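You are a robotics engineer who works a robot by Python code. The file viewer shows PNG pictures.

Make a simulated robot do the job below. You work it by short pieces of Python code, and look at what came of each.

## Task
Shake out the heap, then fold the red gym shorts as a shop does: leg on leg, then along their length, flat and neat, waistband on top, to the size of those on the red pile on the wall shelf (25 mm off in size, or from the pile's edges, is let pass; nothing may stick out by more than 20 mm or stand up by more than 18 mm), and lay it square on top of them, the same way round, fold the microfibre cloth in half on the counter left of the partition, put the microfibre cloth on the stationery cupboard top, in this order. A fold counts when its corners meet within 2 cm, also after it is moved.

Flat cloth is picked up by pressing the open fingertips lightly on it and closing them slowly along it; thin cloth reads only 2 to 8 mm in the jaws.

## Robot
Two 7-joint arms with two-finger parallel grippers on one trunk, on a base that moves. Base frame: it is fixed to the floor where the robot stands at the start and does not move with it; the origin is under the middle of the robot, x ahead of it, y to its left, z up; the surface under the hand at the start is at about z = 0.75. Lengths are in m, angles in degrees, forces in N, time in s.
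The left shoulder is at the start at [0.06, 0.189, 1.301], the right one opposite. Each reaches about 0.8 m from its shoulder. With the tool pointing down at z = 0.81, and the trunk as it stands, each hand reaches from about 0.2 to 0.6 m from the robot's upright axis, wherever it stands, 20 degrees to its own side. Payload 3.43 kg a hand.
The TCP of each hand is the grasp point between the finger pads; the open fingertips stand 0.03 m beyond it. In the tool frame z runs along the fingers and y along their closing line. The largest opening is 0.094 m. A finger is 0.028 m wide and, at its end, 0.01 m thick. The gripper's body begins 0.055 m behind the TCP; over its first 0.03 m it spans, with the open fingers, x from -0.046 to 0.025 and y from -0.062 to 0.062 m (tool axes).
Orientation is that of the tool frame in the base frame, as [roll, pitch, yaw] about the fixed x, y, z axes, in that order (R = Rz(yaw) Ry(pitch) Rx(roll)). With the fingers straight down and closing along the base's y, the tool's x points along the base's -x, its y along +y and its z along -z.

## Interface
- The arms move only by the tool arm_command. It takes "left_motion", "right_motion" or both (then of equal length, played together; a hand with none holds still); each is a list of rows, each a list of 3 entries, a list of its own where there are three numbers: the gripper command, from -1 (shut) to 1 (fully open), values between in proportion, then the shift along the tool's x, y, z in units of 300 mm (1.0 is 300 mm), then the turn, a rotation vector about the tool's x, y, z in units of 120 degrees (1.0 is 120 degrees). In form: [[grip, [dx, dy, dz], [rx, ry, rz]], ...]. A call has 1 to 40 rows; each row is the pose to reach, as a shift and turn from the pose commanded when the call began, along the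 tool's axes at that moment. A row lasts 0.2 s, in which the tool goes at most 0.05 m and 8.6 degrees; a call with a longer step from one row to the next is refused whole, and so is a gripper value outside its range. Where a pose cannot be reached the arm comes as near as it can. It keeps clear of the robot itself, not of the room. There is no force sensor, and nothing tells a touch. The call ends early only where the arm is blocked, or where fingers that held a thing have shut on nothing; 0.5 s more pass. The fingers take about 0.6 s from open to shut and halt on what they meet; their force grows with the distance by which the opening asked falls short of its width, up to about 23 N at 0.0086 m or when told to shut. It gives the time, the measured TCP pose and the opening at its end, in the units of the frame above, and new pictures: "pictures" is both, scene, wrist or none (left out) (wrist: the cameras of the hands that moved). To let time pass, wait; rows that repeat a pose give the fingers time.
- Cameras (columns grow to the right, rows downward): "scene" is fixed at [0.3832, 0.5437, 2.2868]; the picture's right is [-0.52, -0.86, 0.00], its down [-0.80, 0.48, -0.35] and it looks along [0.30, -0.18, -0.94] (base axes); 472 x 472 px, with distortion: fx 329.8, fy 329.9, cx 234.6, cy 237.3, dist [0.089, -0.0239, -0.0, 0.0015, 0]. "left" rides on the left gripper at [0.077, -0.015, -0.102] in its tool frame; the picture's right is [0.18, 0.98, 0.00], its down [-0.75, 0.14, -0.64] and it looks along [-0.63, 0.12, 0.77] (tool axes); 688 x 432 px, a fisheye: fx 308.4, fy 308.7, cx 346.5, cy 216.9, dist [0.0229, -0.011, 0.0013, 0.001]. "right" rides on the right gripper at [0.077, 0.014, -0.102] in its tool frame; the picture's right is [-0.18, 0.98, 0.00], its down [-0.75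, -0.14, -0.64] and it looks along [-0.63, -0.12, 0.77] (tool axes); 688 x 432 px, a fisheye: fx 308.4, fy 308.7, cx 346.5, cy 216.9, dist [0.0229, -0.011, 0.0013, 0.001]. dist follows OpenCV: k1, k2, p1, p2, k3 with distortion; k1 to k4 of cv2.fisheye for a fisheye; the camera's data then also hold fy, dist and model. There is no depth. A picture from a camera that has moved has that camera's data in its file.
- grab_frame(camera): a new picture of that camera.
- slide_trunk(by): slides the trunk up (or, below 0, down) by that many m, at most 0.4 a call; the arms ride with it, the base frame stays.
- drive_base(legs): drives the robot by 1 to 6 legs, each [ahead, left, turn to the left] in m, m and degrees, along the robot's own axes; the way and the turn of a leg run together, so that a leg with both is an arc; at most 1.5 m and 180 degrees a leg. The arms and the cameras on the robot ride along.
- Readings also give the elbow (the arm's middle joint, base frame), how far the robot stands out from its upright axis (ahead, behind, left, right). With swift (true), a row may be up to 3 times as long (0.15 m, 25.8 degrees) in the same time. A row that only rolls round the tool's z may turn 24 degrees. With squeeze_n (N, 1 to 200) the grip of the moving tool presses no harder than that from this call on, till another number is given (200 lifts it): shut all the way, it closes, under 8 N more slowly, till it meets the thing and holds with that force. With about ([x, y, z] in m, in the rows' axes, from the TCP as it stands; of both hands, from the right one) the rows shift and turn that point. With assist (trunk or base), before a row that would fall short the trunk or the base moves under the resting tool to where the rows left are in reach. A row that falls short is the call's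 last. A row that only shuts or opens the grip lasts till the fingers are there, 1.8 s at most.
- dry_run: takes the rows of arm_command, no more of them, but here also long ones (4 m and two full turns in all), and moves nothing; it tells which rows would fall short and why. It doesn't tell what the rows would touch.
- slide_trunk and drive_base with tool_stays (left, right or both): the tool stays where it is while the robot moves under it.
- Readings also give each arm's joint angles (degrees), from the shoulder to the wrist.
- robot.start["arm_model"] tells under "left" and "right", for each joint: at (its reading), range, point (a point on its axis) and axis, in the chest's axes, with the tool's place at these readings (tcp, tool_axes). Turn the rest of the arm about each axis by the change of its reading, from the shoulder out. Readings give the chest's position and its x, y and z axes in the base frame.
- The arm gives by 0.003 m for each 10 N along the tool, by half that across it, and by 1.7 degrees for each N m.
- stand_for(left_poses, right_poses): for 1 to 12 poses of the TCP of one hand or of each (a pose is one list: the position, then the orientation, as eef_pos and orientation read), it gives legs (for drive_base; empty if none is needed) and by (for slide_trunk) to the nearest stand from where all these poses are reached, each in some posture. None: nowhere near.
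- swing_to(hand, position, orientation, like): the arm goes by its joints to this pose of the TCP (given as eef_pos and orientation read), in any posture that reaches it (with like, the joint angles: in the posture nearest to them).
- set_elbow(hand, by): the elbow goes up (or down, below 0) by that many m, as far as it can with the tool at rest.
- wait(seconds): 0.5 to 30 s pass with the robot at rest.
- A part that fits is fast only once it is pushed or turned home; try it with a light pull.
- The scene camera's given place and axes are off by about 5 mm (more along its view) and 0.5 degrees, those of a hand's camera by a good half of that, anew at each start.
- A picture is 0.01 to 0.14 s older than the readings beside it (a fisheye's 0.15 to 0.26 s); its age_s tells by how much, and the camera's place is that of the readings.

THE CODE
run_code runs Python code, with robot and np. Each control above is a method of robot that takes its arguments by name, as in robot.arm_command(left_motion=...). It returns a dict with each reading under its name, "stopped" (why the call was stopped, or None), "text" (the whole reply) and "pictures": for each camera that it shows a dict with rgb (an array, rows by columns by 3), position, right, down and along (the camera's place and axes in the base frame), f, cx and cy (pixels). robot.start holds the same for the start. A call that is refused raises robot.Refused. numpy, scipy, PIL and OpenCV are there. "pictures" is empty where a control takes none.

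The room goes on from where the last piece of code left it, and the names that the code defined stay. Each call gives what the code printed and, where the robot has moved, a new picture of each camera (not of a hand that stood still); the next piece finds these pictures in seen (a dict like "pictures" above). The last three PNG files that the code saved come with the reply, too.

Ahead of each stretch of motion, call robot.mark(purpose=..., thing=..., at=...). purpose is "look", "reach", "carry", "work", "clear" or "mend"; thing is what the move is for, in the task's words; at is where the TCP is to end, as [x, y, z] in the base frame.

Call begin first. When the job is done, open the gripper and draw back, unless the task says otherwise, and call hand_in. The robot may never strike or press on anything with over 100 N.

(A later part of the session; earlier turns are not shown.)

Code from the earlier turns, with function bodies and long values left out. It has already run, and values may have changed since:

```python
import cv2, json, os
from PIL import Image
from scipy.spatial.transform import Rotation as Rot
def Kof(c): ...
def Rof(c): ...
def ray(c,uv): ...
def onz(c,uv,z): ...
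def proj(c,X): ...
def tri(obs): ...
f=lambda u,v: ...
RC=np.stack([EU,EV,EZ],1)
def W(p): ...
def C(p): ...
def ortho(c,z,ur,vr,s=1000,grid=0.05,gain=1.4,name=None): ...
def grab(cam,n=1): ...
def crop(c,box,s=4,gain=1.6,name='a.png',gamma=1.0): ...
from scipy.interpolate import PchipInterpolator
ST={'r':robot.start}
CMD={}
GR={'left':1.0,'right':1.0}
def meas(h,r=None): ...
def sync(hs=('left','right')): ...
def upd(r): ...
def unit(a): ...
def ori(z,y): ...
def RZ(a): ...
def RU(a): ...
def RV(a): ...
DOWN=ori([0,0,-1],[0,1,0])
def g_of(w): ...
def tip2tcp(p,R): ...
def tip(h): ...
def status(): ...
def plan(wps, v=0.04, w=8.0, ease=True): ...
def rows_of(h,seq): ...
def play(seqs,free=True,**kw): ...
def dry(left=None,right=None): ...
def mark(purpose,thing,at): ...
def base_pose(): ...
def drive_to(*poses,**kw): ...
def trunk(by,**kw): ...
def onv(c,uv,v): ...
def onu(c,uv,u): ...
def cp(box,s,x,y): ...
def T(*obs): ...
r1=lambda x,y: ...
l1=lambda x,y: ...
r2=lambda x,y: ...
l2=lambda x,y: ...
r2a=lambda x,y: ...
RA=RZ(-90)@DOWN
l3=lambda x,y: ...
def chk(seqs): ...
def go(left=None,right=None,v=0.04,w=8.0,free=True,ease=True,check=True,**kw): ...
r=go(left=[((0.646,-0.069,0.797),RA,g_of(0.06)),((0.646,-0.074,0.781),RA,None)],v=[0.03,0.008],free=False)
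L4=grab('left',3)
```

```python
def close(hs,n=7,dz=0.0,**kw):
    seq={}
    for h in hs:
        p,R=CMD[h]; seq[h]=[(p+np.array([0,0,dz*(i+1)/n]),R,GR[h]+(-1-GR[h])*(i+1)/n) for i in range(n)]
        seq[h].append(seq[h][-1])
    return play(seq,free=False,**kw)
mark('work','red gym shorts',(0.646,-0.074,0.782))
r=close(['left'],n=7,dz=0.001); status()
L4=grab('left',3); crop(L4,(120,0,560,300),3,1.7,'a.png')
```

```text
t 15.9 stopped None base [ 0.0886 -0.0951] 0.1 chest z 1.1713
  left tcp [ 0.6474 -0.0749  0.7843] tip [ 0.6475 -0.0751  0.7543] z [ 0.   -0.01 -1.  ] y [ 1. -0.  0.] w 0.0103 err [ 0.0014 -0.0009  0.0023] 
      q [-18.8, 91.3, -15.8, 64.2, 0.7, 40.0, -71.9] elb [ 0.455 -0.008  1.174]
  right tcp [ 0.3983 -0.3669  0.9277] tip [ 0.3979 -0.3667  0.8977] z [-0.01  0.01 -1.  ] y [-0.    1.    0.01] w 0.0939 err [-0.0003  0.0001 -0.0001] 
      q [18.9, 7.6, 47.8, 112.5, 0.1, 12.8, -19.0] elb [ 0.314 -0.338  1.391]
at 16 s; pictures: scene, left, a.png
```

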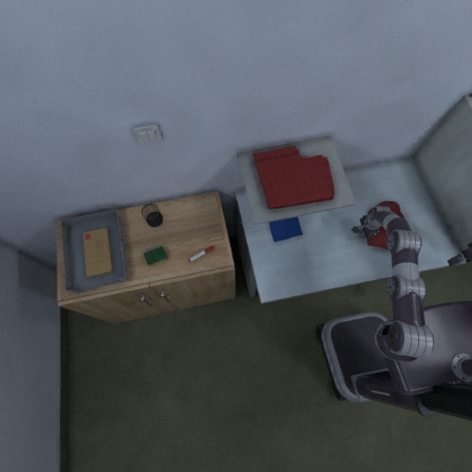

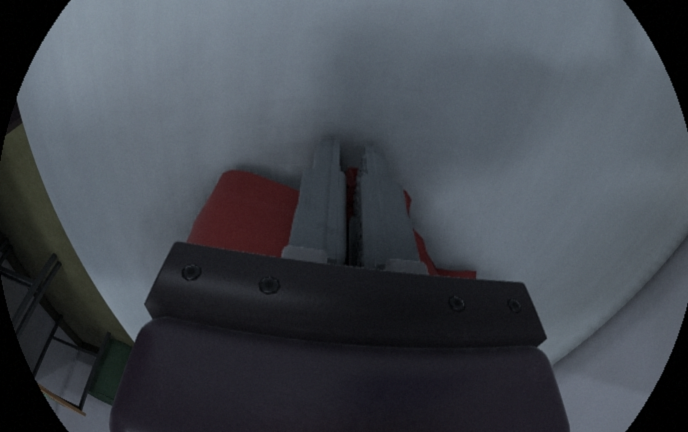

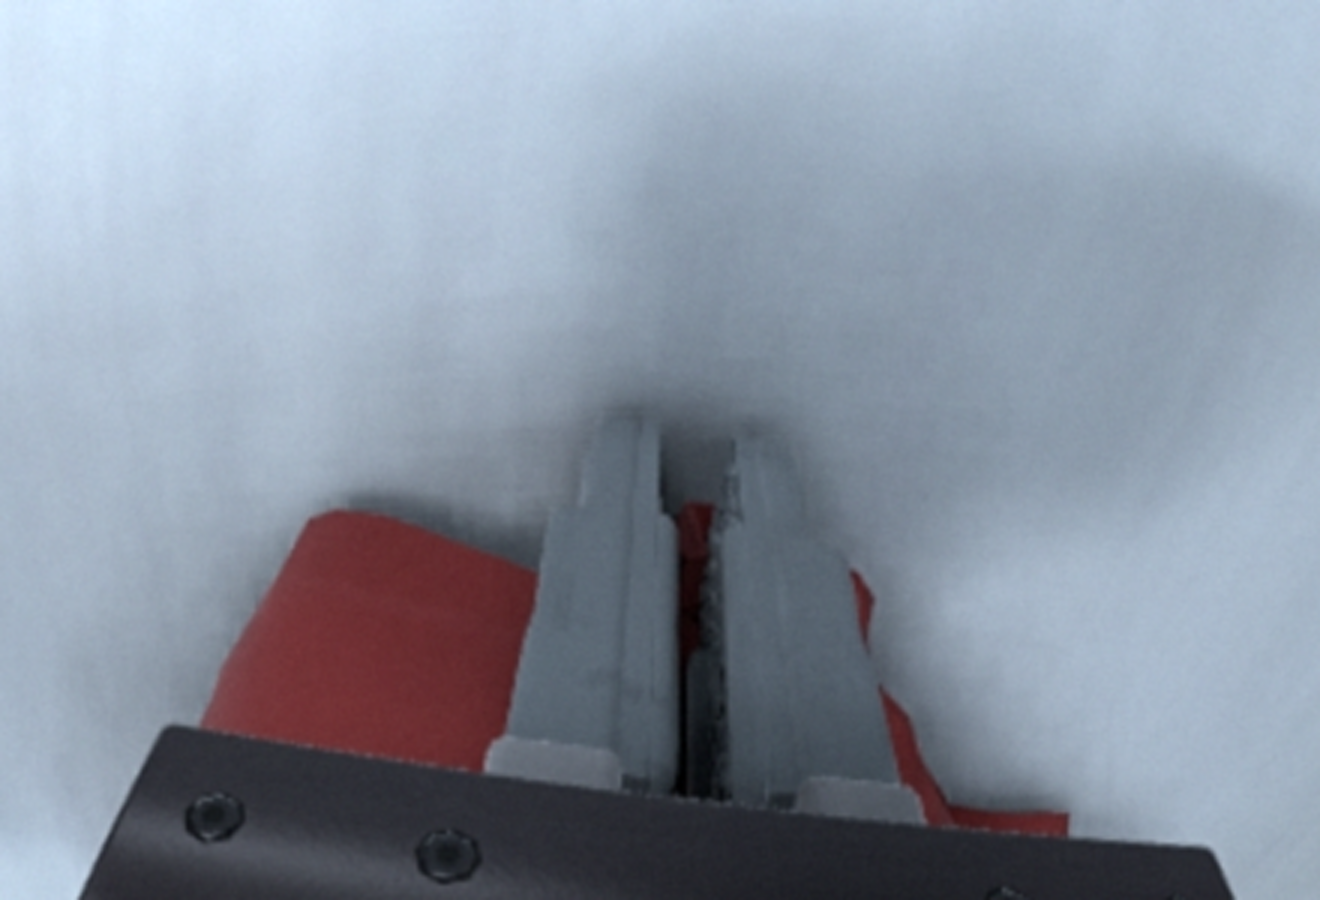

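```python
mark('carry','red gym shorts',(0.54,-0.14,1.15))
r=go(left=[((0.640,-0.085,0.86),RA,None),((0.54,-0.14,1.15),RZ(-45)@DOWN,None)],v=[0.03,0.045])
status()
```

```text
DRY 12 rows: left hand would fall short: row 10, 11, 12 (row 10: joint 6 at its end (1 is at the shoulder); short by 0.036 m and 4.0 degrees; the last pose is in reach with the trunk moved by 0.1 m; with assist the robot looks for a place from which the rows are in reach)
Traceback (most recent call last):
  File "code18", line 3, in <module>
    r=go(left=[((0.640,-0.085,0.86),RA,None),((0.54,-0.14,1.15),RZ(-45)@DOWN,None)],v=[0.03,0.045])
  File "code14", line 11, in go
    if check and not chk(s): raise RuntimeError('would fall short; nothing moved')
                             ^^^^^^^^^^^^^^^^^^^^^^^^^^^^^^^^^^^^^^^^^^^^^^^^^^^^^
RuntimeError: would fall short; nothing moved
at 16 s; pictures: scene
```

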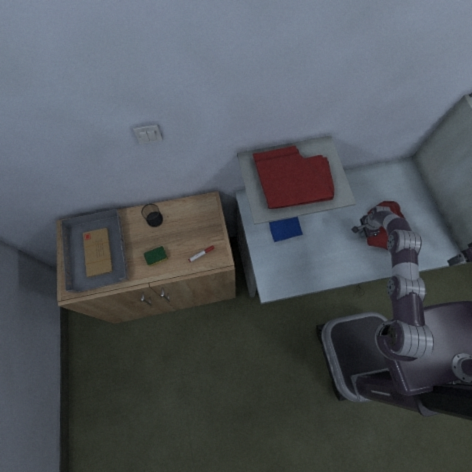

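```python
def tilt(az,al,roll=0.0):
    # fingers tilted al deg from straight down toward azimuth az (0 = +u, 90 = +v); roll about the fingers (0: closing line level, camera below/behind; 90: camera to the left)
    return RZ(az)@RV(-al)@DOWN@RZ(roll)
print(np.allclose(tilt(0,0,90),RA))
wp=[((0.640,-0.085,0.86),tilt(-25,5,65),None),((0.56,-0.13,1.15),tilt(-30,50,75),None),((0.53,-0.13,1.47),tilt(-32,85,90),None)]
print(chk(plan({'left':wp})))
mark('carry','red gym shorts',(0.53,-0.13,1.47))
r=go(left=wp,v=[0.03,0.045,0.045])
status()
```

```text
True
DRY 18 rows: left hand would fall short: row 11, 12, 13, 14, 15, 16, 17, 18 (row 11: joint 2, 7 at its end (1 is at the shoulder); short by 0.02 m and 3.0 degrees; another posture of the arm reaches the last pose; with assist the robot looks for a place from which the rows are in reach)
False
DRY 18 rows: left hand would fall short: row 11, 12, 13, 14, 15, 16, 17, 18 (row 11: joint 2, 7 at its end (1 is at the shoulder); short by 0.01 m and 2.0 degrees; another posture of the arm reaches the last pose; with assist the robot looks for a place from which the rows are in reach)
Traceback (most recent call last):
  File "code19", line 9, in <module>
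    r=go(left=wp,v=[0.03,0.045,0.045])
  File "code14", line 11, in go
    if check and not chk(s): raise RuntimeError('would fall short; nothing moved')
                             ^^^^^^^^^^^^^^^^^^^^^^^^^^^^^^^^^^^^^^^^^^^^^^^^^^^^^
RuntimeError: would fall short; nothing moved
at 16 s; pictures: scene
```

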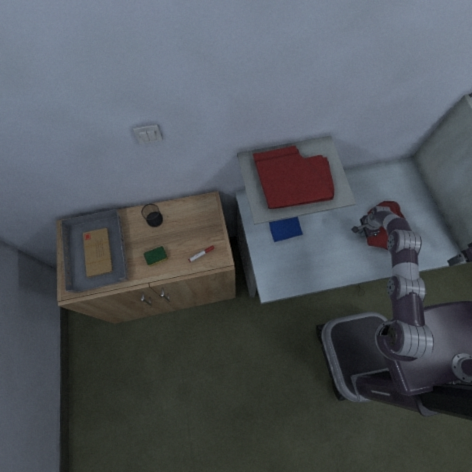

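```python
from scipy.optimize import least_squares
AM=robot.start['arm_model']
def chest(r=None):
    r=r or ST['r']; return C(r['chest position']), RC.T@np.array(r['chest axes']).T
def fk(h,q,ch=None):
    m=AM[h]; R=np.eye(3); t=np.zeros(3); pts=[]
    for i in range(7):
        a=unit(m['axis'][i]); p=np.array(m['point'][i]); pts.append(R@p+t)
        Ri=Rot.from_rotvec(a*np.radians(q[i]-m['at'][i])).as_matrix(); t=t+R@(p-Ri@p); R=R@Ri
    pts.append(R@np.array(m['tcp'])+t); Rt=R@np.array(m['tool_axes']).T
    cp_,cR=ch or chest()
    return np.array(pts)@cR.T+cp_, cR@Rt
print(ST['r']['chest axes'], chest())
for h in ('left','right'):
    pts,R=fk(h,ST['r'][h+'_joint angles']); print(pts[-1],meas(h)[0],pts[3],C(ST['r'][h+'_elbow']), np.abs(R-meas(h)[1]).max())
LIM={h:np.array(AM[h]['range']) for h in AM}
def ik(h,p,R,q0,ch=None,wq=2e-4):
    lo=LIM[h][:,0]+2; hi=LIM[h][:,1]-2; hi=hi.copy(); hi[1]=110
    q0=np.clip(q0,lo+1e-3,hi-1e-3)
    def res(q):
        pts,Rt=fk(h,q,ch)
        return np.r_[(pts[-1]-p)*10,Rot.from_matrix(Rt@R.T).as_rotvec()*2,(q-q0)*wq]
    s=least_squares(res,q0,bounds=(lo,hi),xtol=1e-6,ftol=1e-6); e=res(s.x)
    return s.x,np.linalg.norm(e[:3])/10,np.degrees(np.linalg.norm(e[3:6])/2)
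def trace(h,seq,q0=None,ch=None,every=2,show=True):
    q=np.array(ST['r'][h+'_joint angles'] if q0 is None else q0,float); out=[]
    for i,(p,R,g) in enumerate(seq):
        q,ep,er=ik(h,p,R,q,ch); out.append((q,ep,er))
        if show and (i%every==0 or i==len(seq)-1): pts,_=fk(h,q,ch); print(i,q.round(0),'err %.3f %.1f'%(ep,er),'elb',pts[3].round(2),'wr',pts[5].round(2))
    return out
_=trace('left',plan({'left':wp})['left'])
```

```text
[[0.9428, -0.3332, -0.0011], [0.3332, 0.9428, 0.0006], [0.0009, -0.001, 1.0]] (array([ 0.0925, -0.0942,  1.1713]), array([[ 0.9999, -0.0006,  0.0012],
       [ 0.0006,  0.9999, -0.0006],
       [-0.0011,  0.0006,  1.    ]]))
[ 0.6461 -0.0744  0.7854] [ 0.6474 -0.0749  0.7843] [ 0.4549 -0.0076  1.1742] [ 0.4545 -0.0077  1.174 ] 0.0008590258031606741
[ 0.3966 -0.3658  0.9285] [ 0.3983 -0.3669  0.9277] [ 0.3133 -0.3373  1.3907] [ 0.3137 -0.3376  1.391 ] 0.0011147175509612925
0 [-19.  89. -16.  67.   0.  39. -71.] err 0.000 0.0 elb [ 0.45 -0.01  1.19] wr [ 0.64 -0.07  1.  ]
2 [-20.  73. -15.  86.   1.  29. -71.] err 0.000 0.0 elb [ 0.44 -0.01  1.28] wr [ 0.61 -0.08  1.08]
4 [-23.  55. -15. 106.   4.  13. -76.] err 0.000 0.0 elb [ 0.39 -0.01  1.36] wr [ 0.55 -0.07  1.15]
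6 [-26.  39. -13. 121. -30.  -1. -43.] err 0.000 0.2 elb [0.33 0.01 1.42] wr [ 0.49 -0.07  1.21]
8 [-28.  26. -14. 132.  -5.  -9. -70.] err 0.000 0.0 elb [0.27 0.03 1.46] wr [ 0.44 -0.06  1.26]
10 [-29.  16. -17. 136.  -2. -11. -76.] err 0.000 0.0 elb [0.22 0.06 1.48] wr [ 0.4  -0.05  1.32]
12 [-30.   8. -21. 136.   3.  -8. -85.] err 0.000 0.0 elb [0.17 0.09 1.49] wr [ 0.38 -0.04  1.37]
14 [-31.   3. -24. 132.   1.  -5. -87.] err 0.000 0.0 elb [0.14 0.1  1.49] wr [ 0.36 -0.03  1.43]
16 [-30.  -3. -19. 122. -28.  -4. -62.] err 0.000 0.0 elb [0.12 0.11 1.49] wr [ 0.36 -0.02  1.48]
17 [-30.  -4. -17. 119. -37.  -4. -53.] err 0.000 0.0 elb [0.12 0.11 1.49] wr [ 0.36 -0.02  1.49]
at 16 s; pictures: none, as the robot has not moved
```

```python
wp=[((0.640,-0.085,0.86),tilt(-25,2,65),None),((0.56,-0.13,1.15),tilt(-30,22,75),None),((0.53,-0.13,1.47),tilt(-31,58,90),None)]
_=trace('left',plan({'left':wp})['left'],every=3)
mark('carry','red gym shorts',(0.53,-0.13,1.47))
r=go(left=wp,v=[0.03,0.045,0.045])
status()
```

```text
0 [-19.  89. -16.  66.   0.  40. -71.] err 0.000 0.0 elb [ 0.45 -0.01  1.19] wr [ 0.64 -0.08  1.  ]
3 [-22.  68. -17.  89.   1.  34. -72.] err 0.000 0.0 elb [ 0.42 -0.01  1.3 ] wr [ 0.61 -0.09  1.12]
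6 [-26.  47. -19. 107.   1.  31. -74.] err 0.000 0.0 elb [ 0.35 -0.    1.4 ] wr [ 0.54 -0.1   1.24]
9 [-29.  31. -24. 114.   1.  35. -77.] err 0.000 0.0 elb [0.27 0.03 1.46] wr [ 0.49 -0.09  1.35]
12 [-31.  16. -24. 113.  -2.  37. -80.] err 0.000 0.0 elb [0.2  0.07 1.49] wr [ 0.43 -0.07  1.45]
15 [-31.   8. -24. 102.  -1.  41. -86.] err 0.000 0.0 elb [0.16 0.09 1.49] wr [ 0.39 -0.05  1.54]
17 [-31.   8. -24.  95.   0.  43. -91.] err 0.000 0.0 elb [0.16 0.09 1.49] wr [ 0.38 -0.04  1.58]
t 20.0 stopped None base [ 0.0886 -0.0951] 0.1 chest z 1.1713
  left tcp [ 0.5297 -0.1268  1.4698] tip [ 0.5514 -0.14    1.4538] z [ 0.72 -0.44 -0.53] y [ 0.46 -0.27  0.85] w 0.0034 err [0. 0. 0.] 
      q [-29.8, 8.8, -27.3, 96.5, 1.9, 44.3, -92.0] elb [0.157 0.092 1.49 ]
  right tcp [ 0.3985 -0.3669  0.9276] tip [ 0.3982 -0.3668  0.8976] z [-0.01  0.01 -1.  ] y [-0.    1.    0.01] w 0.0939 err [-0.      0.0001 -0.0002] 
      q [18.8, 7.7, 47.8, 112.4, 0.0, 12.9, -19.0] elb [ 0.314 -0.338  1.39 ]
at 20 s; pictures: scene, left
```

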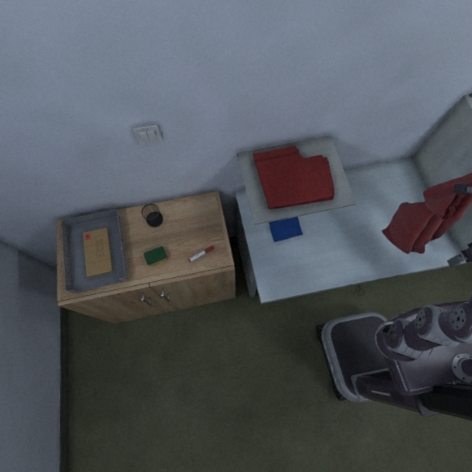

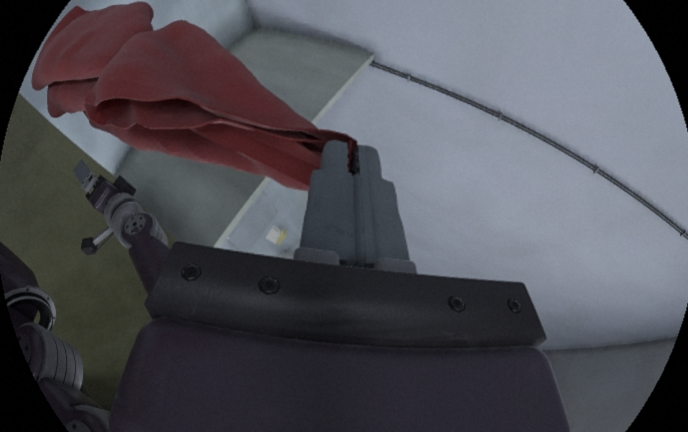

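```python
S5=grab('scene',6); L5=grab('left',5); R5=grab('right',3)
crop(S5,(360,150,472,280),8,2.2,'a.png'); crop(L5,(20,0,380,210),4,2.0,'b.png'); crop(R5,(0,0,688,432),2,1.7,'c.png')
```

```text
at 30 s; pictures: a.png, b.png, c.png
```

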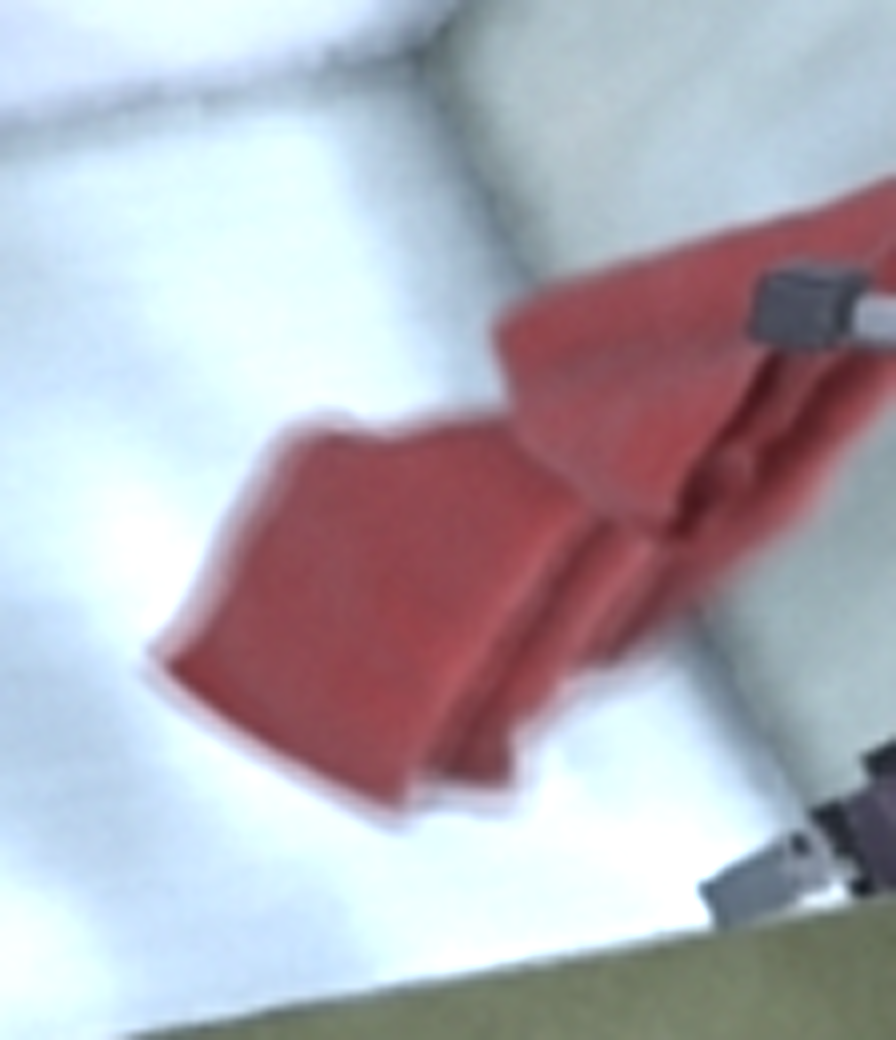

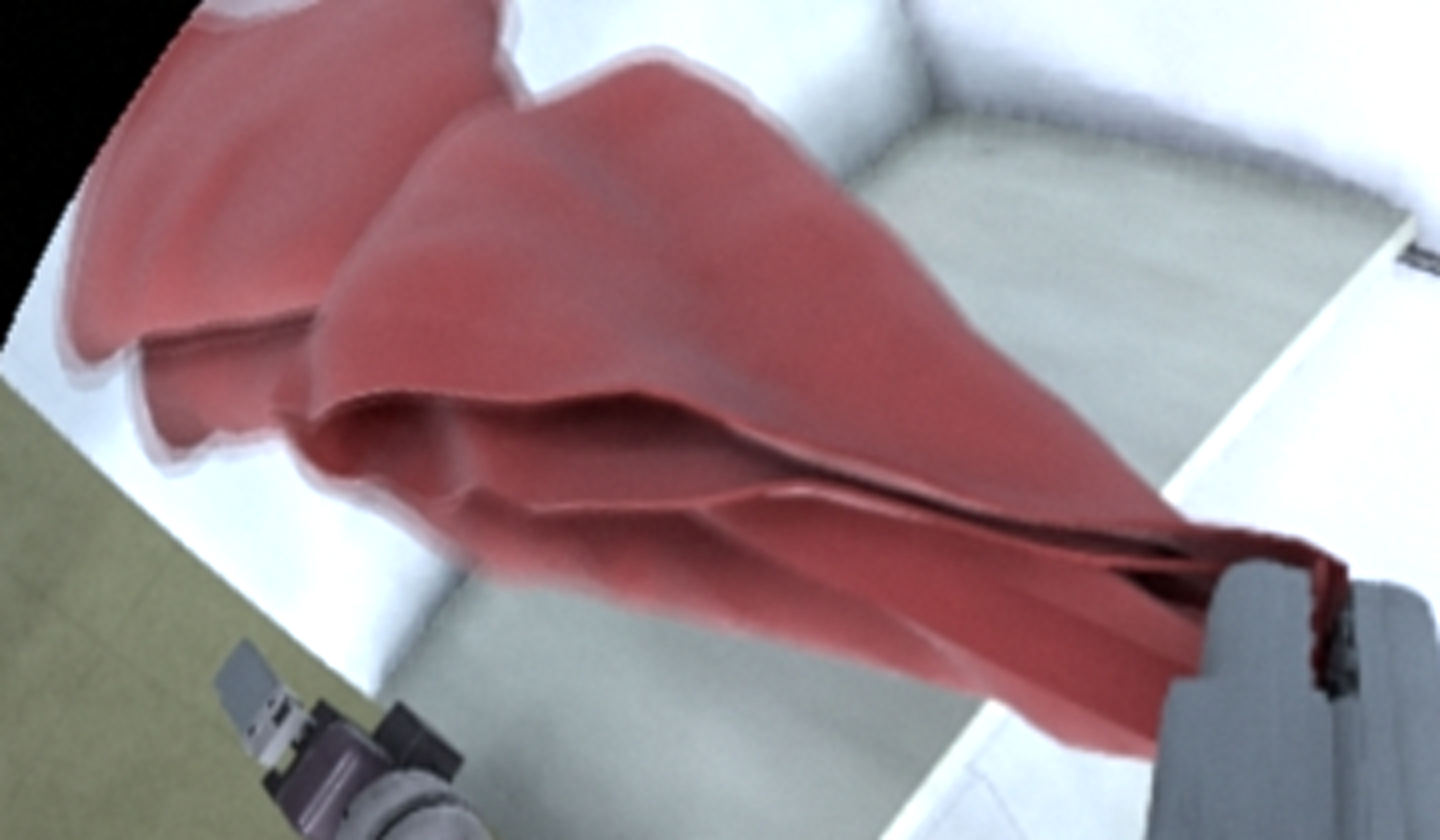

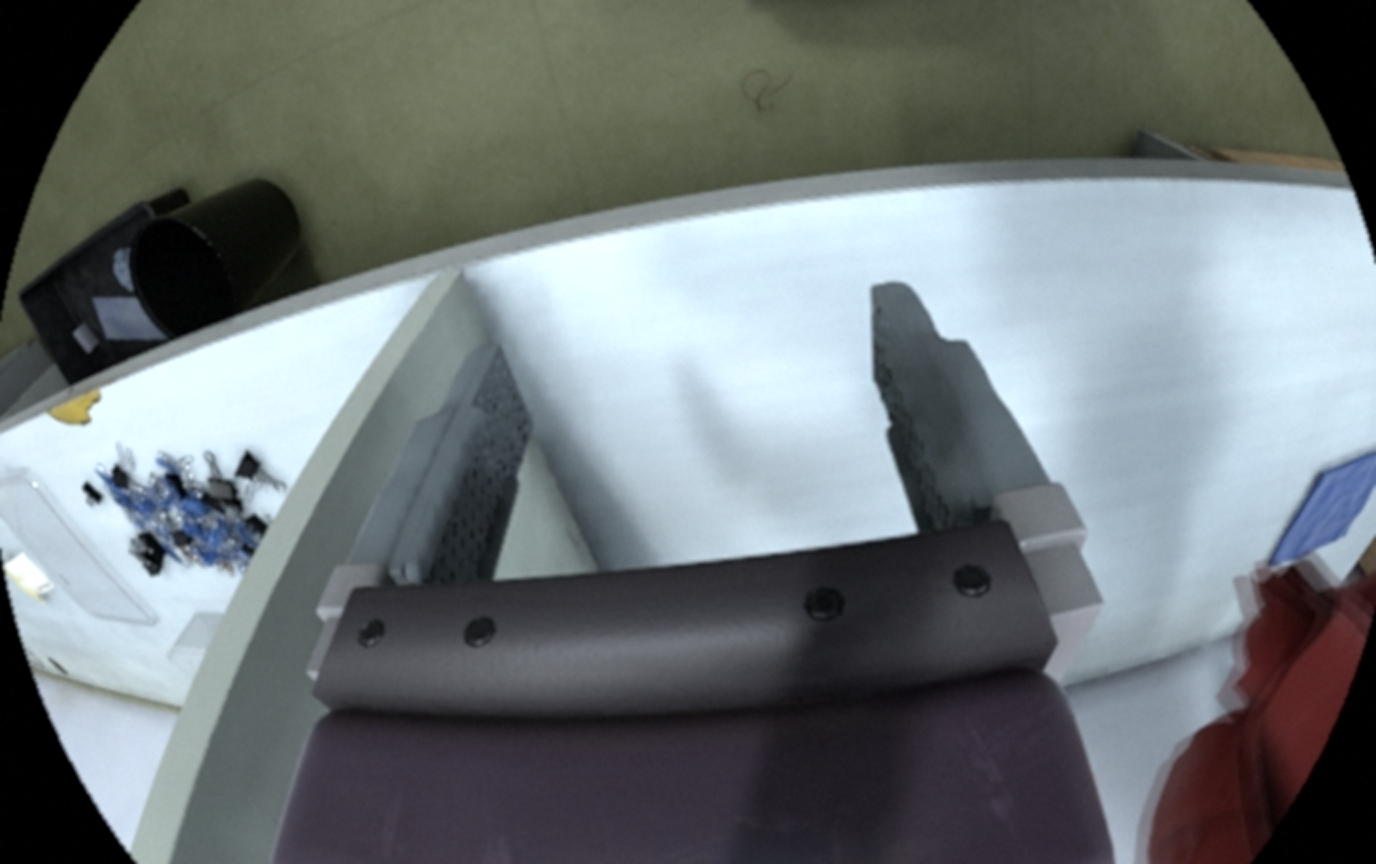

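```python
S5=grab('scene',1); L5=grab('left',1); R5=grab('right',1)
crop(S5,(360,150,472,280),8,2.2,'a.png'); crop(L5,(20,0,380,210),4,2.0,'b.png'); crop(R5,(540,250,688,432),5,2.2,'c.png')
s5=lambda x,y:(S5,cp((360,150),8,x,y)); l5=lambda x,y:(L5,cp((20,0),4,x,y))
print('opening end',T(s5(670,530),l5(320,420)))
print('bulge',T(s5(497,330),l5(660,55)))
print('low',T(s5(400,810),l5(90,370)),T(s5(510,785),l5(175,450)))
```

```text
opening end (array([ 0.4983, -0.117 ,  1.2684]), [0.0057, 0.0057])
bulge (array([ 0.6132, -0.1172,  1.2339]), [0.0034, 0.0034])
low (array([ 0.4652, -0.1385,  0.9867]), [0.0037, 0.0037]) (array([ 0.4656, -0.1873,  0.9978]), [0.0052, 0.0052])
at 33 s; pictures: a.png, b.png, c.png
```

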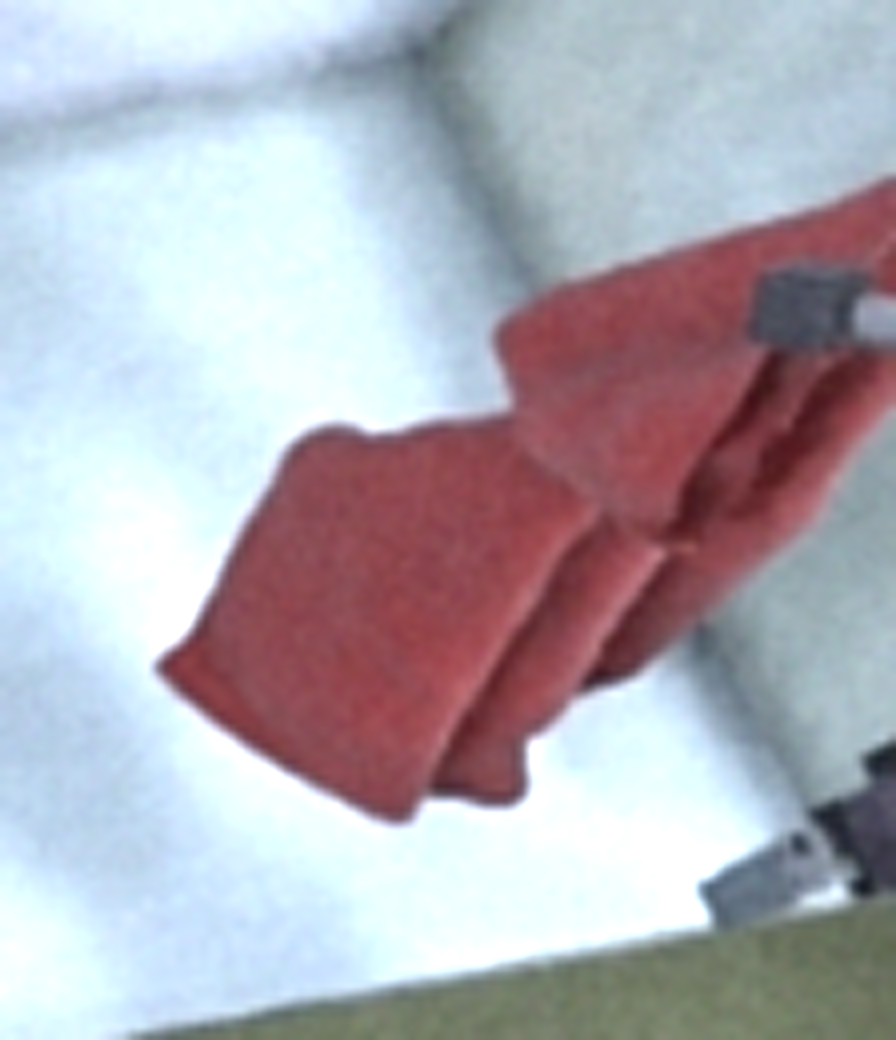

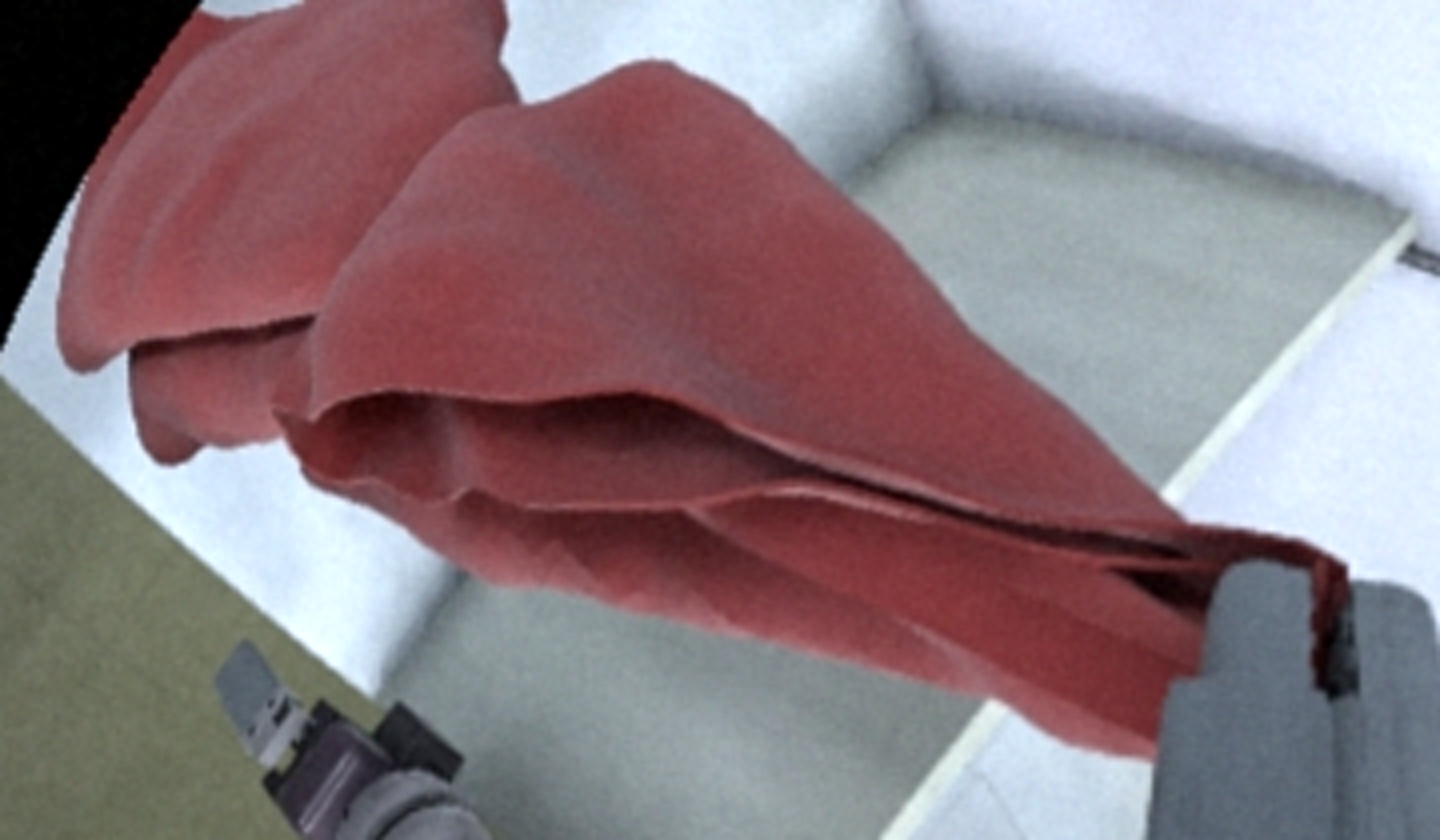

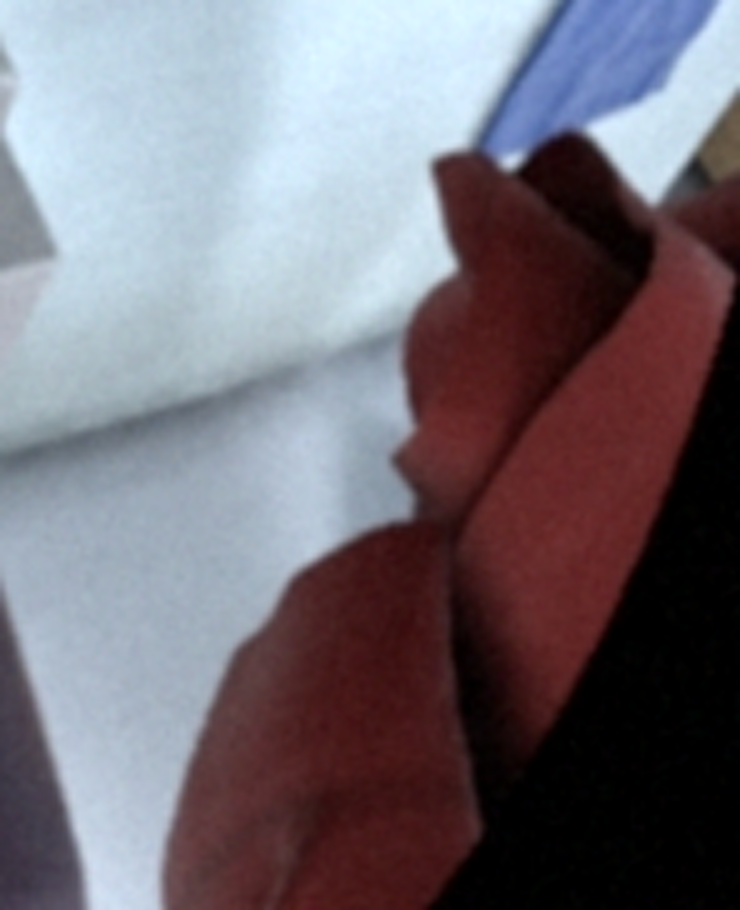

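```python
def shake(hs,offs):
    seq={h:[(CMD[h][0]+np.array(o,float),CMD[h][1],GR[h]) for o in offs] for h in hs}
    assert chk(seq)
    return play(seq,swift=True)
mark('work','red gym shorts',(0.53,-0.13,1.47))
r=shake(['left'],[(0,0,.03),(0,-.03,-.08),(0,.01,.03),(0,-.03,-.08),(0,.01,.03),(0,-.03,-.08),(0,0,0),(0,0,0)])
status()
wp=[((0.40,-0.29,0.97),tilt(50,70,0),1.0)]
s=plan({'right':wp}); _=trace('right',s['right']); print(chk(s))
```

```text
t 35.4 stopped None base [ 0.0886 -0.0951] 0.1 chest z 1.1713
  left tcp [ 0.53   -0.1268  1.4692] tip [ 0.5518 -0.14    1.4533] z [ 0.72 -0.44 -0.53] y [ 0.45 -0.27  0.85] w 0.003 err [0. 0. 0.] 
      q [-29.8, 6.3, -23.1, 95.5, 1.8, 43.2, -92.0] elb [0.155 0.093 1.491]
  right tcp [ 0.3987 -0.367   0.9275] tip [ 0.3983 -0.3668  0.8975] z [-0.01  0.01 -1.  ] y [-0.    1.    0.01] w 0.0939 err [ 0.0001  0.     -0.0003] 
      q [18.8, 7.7, 47.8, 112.4, 0.0, 12.9, -19.0] elb [ 0.314 -0.338  1.39 ]
0 [ 20.   5.  51. 112.   8.  12. -29.] err 0.000 0.0 elb [ 0.31 -0.34  1.39] wr [ 0.39 -0.37  1.13]
2 [ 25. -16.  73. 105.  53.  16. -86.] err 0.000 0.0 elb [ 0.25 -0.33  1.38] wr [ 0.35 -0.38  1.13]
4 [  33.  -16.   73.  111.   88.   27. -137.] err 0.000 0.0 elb [ 0.24 -0.34  1.38] wr [ 0.32 -0.39  1.12]
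6 [  42.  -16.   79.  108.   89.   42. -155.] err 0.000 0.0 elb [ 0.24 -0.36  1.37] wr [ 0.29 -0.41  1.1 ]
8 [  46.   -7.   76.  108.   88.   53. -170.] err 0.000 2.6 elb [ 0.25 -0.38  1.35] wr [ 0.28 -0.42  1.08]
10 [  41.  -14.   81.  106.   86.   53. -170.] err 0.007 15.2 elb [ 0.24 -0.36  1.36] wr [ 0.29 -0.41  1.09]
11 [  40.  -16.   82.  105.   86.   53. -170.] err 0.008 17.3 elb [ 0.24 -0.36  1.36] wr [ 0.3  -0.4   1.09]
DRY 12 rows: right hand would fall short: row 10, 11, 12 (row 10: joint 6, 7 at its end (1 is at the shoulder); short by 0.008 m and 9.0 degrees; another posture of the arm reaches the last pose; with assist the robot looks for a place from which the rows are in reach)
False
at 36 s; pictures: scene
```

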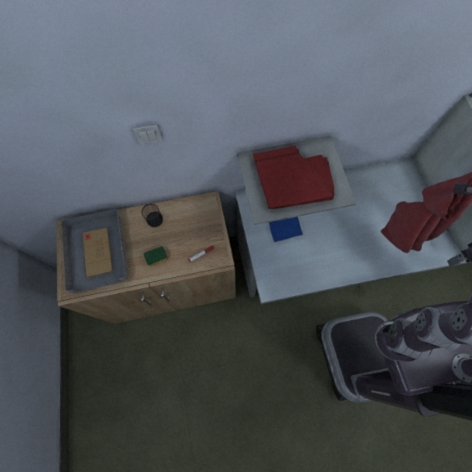

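```python
def solve(h,p,R,seeds=None,ch=None):
    q0=np.array(ST['r'][h+'_joint angles'],float); best=[]
    if seeds is None:
        seeds=[q0]+[np.r_[q0[0],40,10,90,a,b,c] for a in (-90,0,90) for b in (-50,30) for c in (-100,0,100)]
    for s in seeds:
        q,ep,er=ik(h,np.array(p,float),R,np.array(s,float),ch)
        if ep<.002 and er<1 and not any(np.abs(q[4:]-b[1][4:]).max()<25 for b in best): best.append((np.abs(q-q0)[4:].sum(),q))
    best.sort(key=lambda x:x[0]); return [b[1] for b in best]
def jpath(h,qs,g=None,pend=None,vmax=0.045,n=None):
    Q=np.array([ST['r'][h+'_joint angles']]+list(qs),float)
    d=np.r_[0,np.cumsum(np.abs(np.diff(Q,axis=0)).max(1))]; d/=d[-1]; F=PchipInterpolator(d,Q)
    p0,R0_=fk(h,Q[0]); p1,R1_=fk(h,Q[-1]); e0=CMD[h][0]-p0[-1]; e1=(np.array(pend)-p1[-1]) if pend is not None else 0*e0
    N=n or 4
    while True:
        s=np.arange(N+1)/N; a=min(.3,1.5/N); vv=1/(1-a)
        s=np.where(s<a,vv*s*s/(2*a),np.where(s>1-a,1-vv*(1-s)**2/(2*a),vv*(s-a/2)))
        FKs=[fk(h,q) for q in F(s)]; Pp=np.array([f_[0][-1]+e0*(1-x)+e1*x for f_,x in zip(FKs,s)]); Rr=Rot.from_matrix([f_[1] for f_ in FKs])
        if np.linalg.norm(np.diff(Pp,axis=0),axis=1).max()<vmax and np.degrees((Rr[:-1].inv()*Rr[1:]).magnitude()).max()<8.2: break
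        N+=1
    g=GR[h] if g is None else g
    return [(Pp[i],Rr[i].as_matrix(),GR[h]+(g-GR[h])*s[i]) for i in range(1,N+1)],[f_[0] for f_ in FKs]
tp,tR=(0.40,-0.29,0.97),tilt(50,70,0)
qs=solve('right',tp,tR); print(np.round(qs))
sq,pts=jpath('right',[qs[0]],pend=tp)
for (p,R,g),pt in zip(sq,pts[1:]): print(p.round(3),R[:,2].round(2),'wr',pt[5].round(3),'elb',pt[3].round(2))
print(chk({'right':sq}))
```

```text
[[ 51.  29.  49. 118. -95. -68. -17.]]
[ 0.4   -0.373  0.925] [ 0.01 -0.01 -1.  ] wr [ 0.397 -0.369  1.13 ] elb [ 0.31 -0.34  1.39]
[ 0.405 -0.387  0.918] [ 0.06 -0.04 -1.  ] wr [ 0.391 -0.378  1.123] elb [ 0.32 -0.35  1.38]
[ 0.411 -0.399  0.912] [ 0.13 -0.05 -0.99] wr [ 0.383 -0.386  1.115] elb [ 0.32 -0.36  1.38]
[ 0.417 -0.405  0.906] [ 0.2  -0.05 -0.98] wr [ 0.375 -0.394  1.107] elb [ 0.32 -0.37  1.37]
[ 0.423 -0.407  0.902] [ 0.27 -0.02 -0.96] wr [ 0.367 -0.402  1.1  ] elb [ 0.32 -0.38  1.37]
[ 0.427 -0.405  0.899] [ 0.33  0.02 -0.94] wr [ 0.358 -0.408  1.093] elb [ 0.32 -0.39  1.36]
[ 0.431 -0.399  0.898] [ 0.4   0.08 -0.91] wr [ 0.349 -0.414  1.085] elb [ 0.32 -0.4   1.36]
[ 0.433 -0.388  0.898] [ 0.45  0.16 -0.88] wr [ 0.339 -0.42   1.078] elb [ 0.32 -0.41  1.35]
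[ 0.434 -0.375  0.902] [ 0.5   0.24 -0.83] wr [ 0.33  -0.424  1.072] elb [ 0.32 -0.42  1.34]
[ 0.432 -0.36   0.908] [ 0.55  0.34 -0.77] wr [ 0.32  -0.428  1.065] elb [ 0.32 -0.43  1.34]
[ 0.428 -0.343  0.917] [ 0.58  0.43 -0.69] wr [ 0.31  -0.432  1.059] elb [ 0.32 -0.44  1.33]
[ 0.422 -0.326  0.929] [ 0.6   0.53 -0.6 ] wr [ 0.299 -0.434  1.053] elb [ 0.31 -0.45  1.32]
[ 0.414 -0.309  0.945] [ 0.61  0.62 -0.5 ] wr [ 0.289 -0.436  1.047] elb [ 0.31 -0.46  1.32]
[ 0.404 -0.295  0.963] [ 0.61  0.7  -0.39] wr [ 0.28  -0.437  1.042] elb [ 0.3  -0.47  1.31]
[ 0.4  -0.29  0.97] [ 0.6   0.72 -0.34] wr [ 0.276 -0.438  1.04 ] elb [ 0.3  -0.47  1.31]
True
at 40 s; pictures: scene
```

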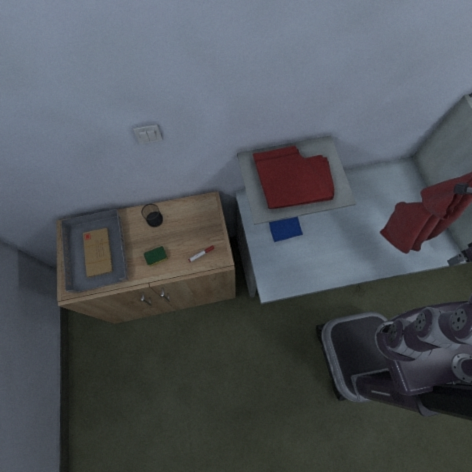

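```python
def bow(sq,d):
    N=len(sq); return [(p+np.array(d)*np.sin(np.pi*((i+1)/N)**0.8),R,g) for i,(p,R,g) in enumerate(sq)]
sq2=bow(sq,(0,0.045,0.01))
assert chk({'right':sq2})
mark('reach','red gym shorts',tp)
r=play({'right':sq2}); status()
R6=grab('right',1); S6=grab('scene',1); L6=grab('left',1)
crop(R6,(0,0,688,432),2,2.2,'a.png'); crop(S6,(360,150,472,280),8,2.2,'b.png')
```

```text
t 44.5 stopped None base [ 0.0886 -0.0951] 0.1 chest z 1.1713
  left tcp [ 0.529  -0.1272  1.4696] tip [ 0.5508 -0.1404  1.4537] z [ 0.73 -0.44 -0.53] y [ 0.45 -0.27  0.85] w 0.003 err [-0.001  -0.0004  0.0004] 
      q [-30.0, 6.3, -23.1, 95.5, 1.6, 43.3, -91.8] elb [0.155 0.093 1.491]
  right tcp [ 0.399  -0.289   0.9702] tip [ 0.4172 -0.2675  0.9597] z [ 0.6   0.72 -0.35] y [-0.77  0.64 -0.  ] w 0.0939 err [0. 0. 0.] 
      q [51.2, 22.1, 57.3, 113.4, -96.0, -67.7, -13.8] elb [ 0.291 -0.455  1.314]
at 45 s; pictures: scene, right, a.png, b.png
```

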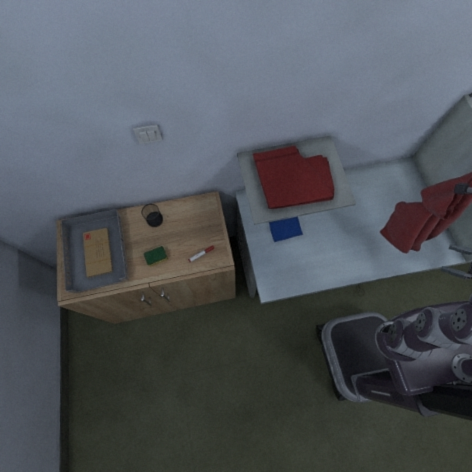

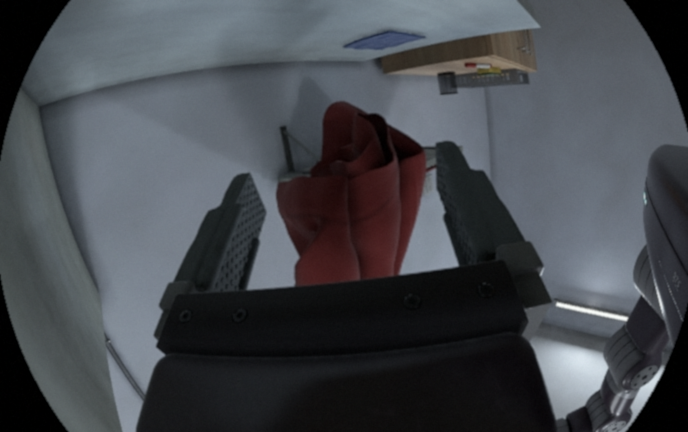

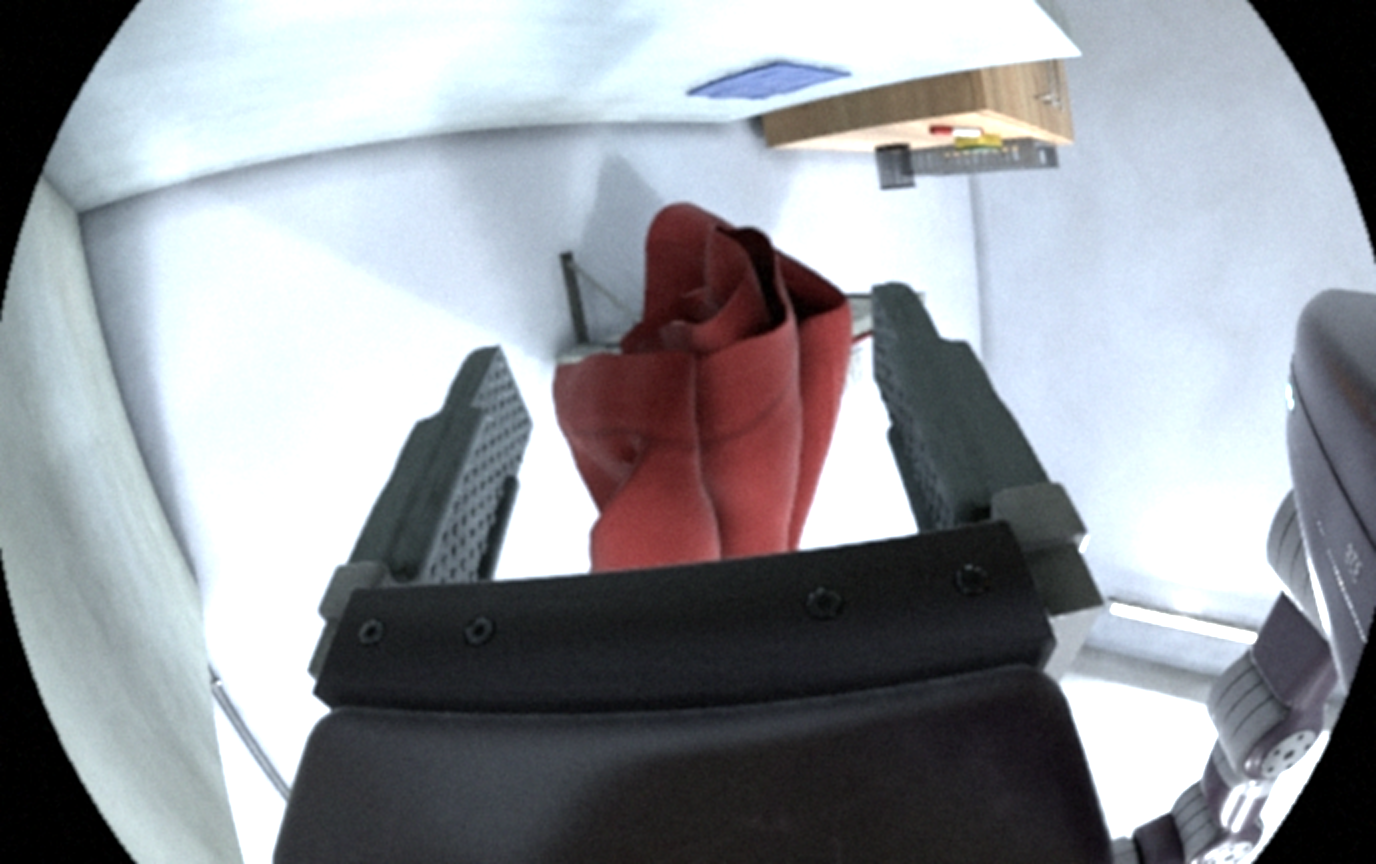

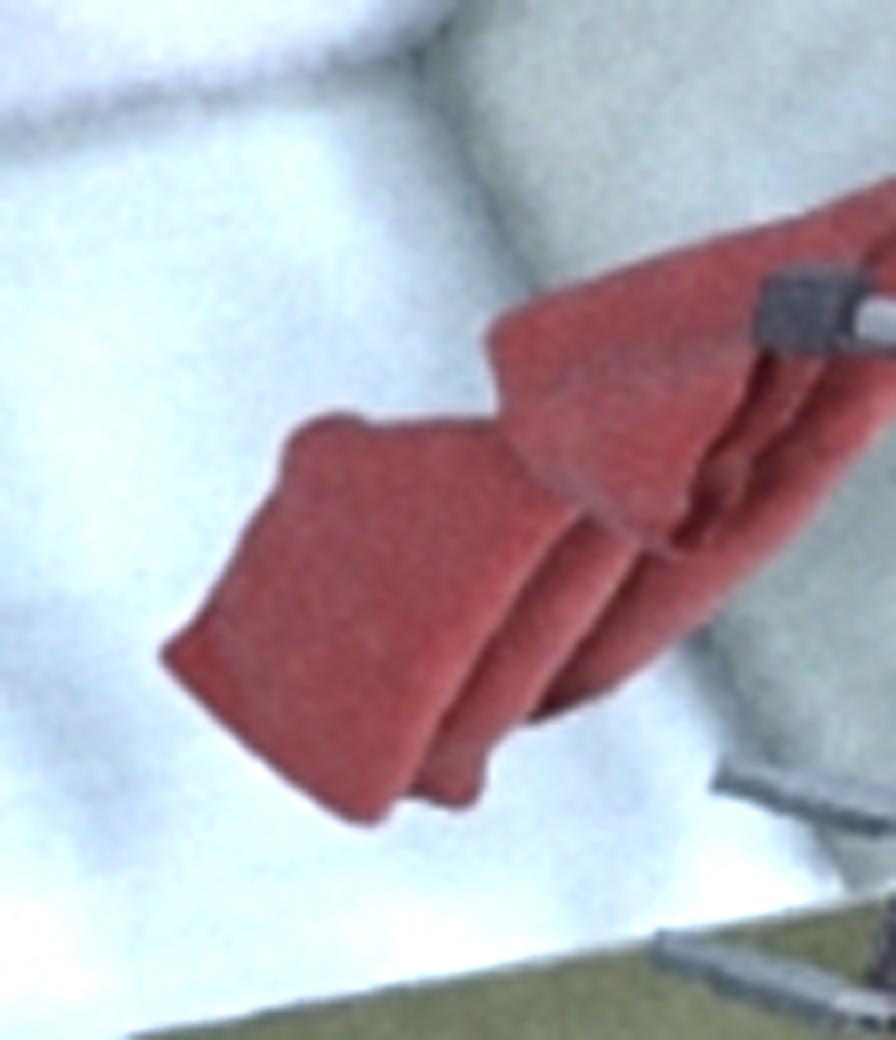

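```python
R6=grab('right',2); S6=grab('scene',2); L6=grab('left',2)
def cropf(c,box,s=4,gain=1.6,name='a.png',gamma=1.0,red=False):
    a=c['rgb'][box[1]:box[3],box[0]:box[2]].astype(np.float32)
    if red: a=np.repeat(a[...,:1],3,2)
    a=cv2.resize(a,None,fx=s,fy=s,interpolation=cv2.INTER_CUBIC)
    a=(255*np.clip(a*gain/255,0,1)**gamma).astype(np.uint8).copy()
    for x in range((box[0]//20+1)*20,box[2],20): X=int((x-box[0]+.5)*s); cv2.line(a,(X,0),(X,10),(255,255,0),1); cv2.putText(a,str(x),(X-12,22),0,.4,(0,90,255),1)
    for y in range((box[1]//20+1)*20,box[3],20): Y=int((y-box[1]+.5)*s); cv2.line(a,(0,Y),(10,Y),(255,255,0),1); cv2.putText(a,str(y),(12,Y+4),0,.4,(0,90,255),1)
    Image.fromarray(a).save(name)
cropf(R6,(260,85,440,295),6,2.6,'a.png',0.8); cropf(L6,(20,0,240,170),6,2.0,'b.png')
```

```text
at 45 s; pictures: a.png, b.png
```

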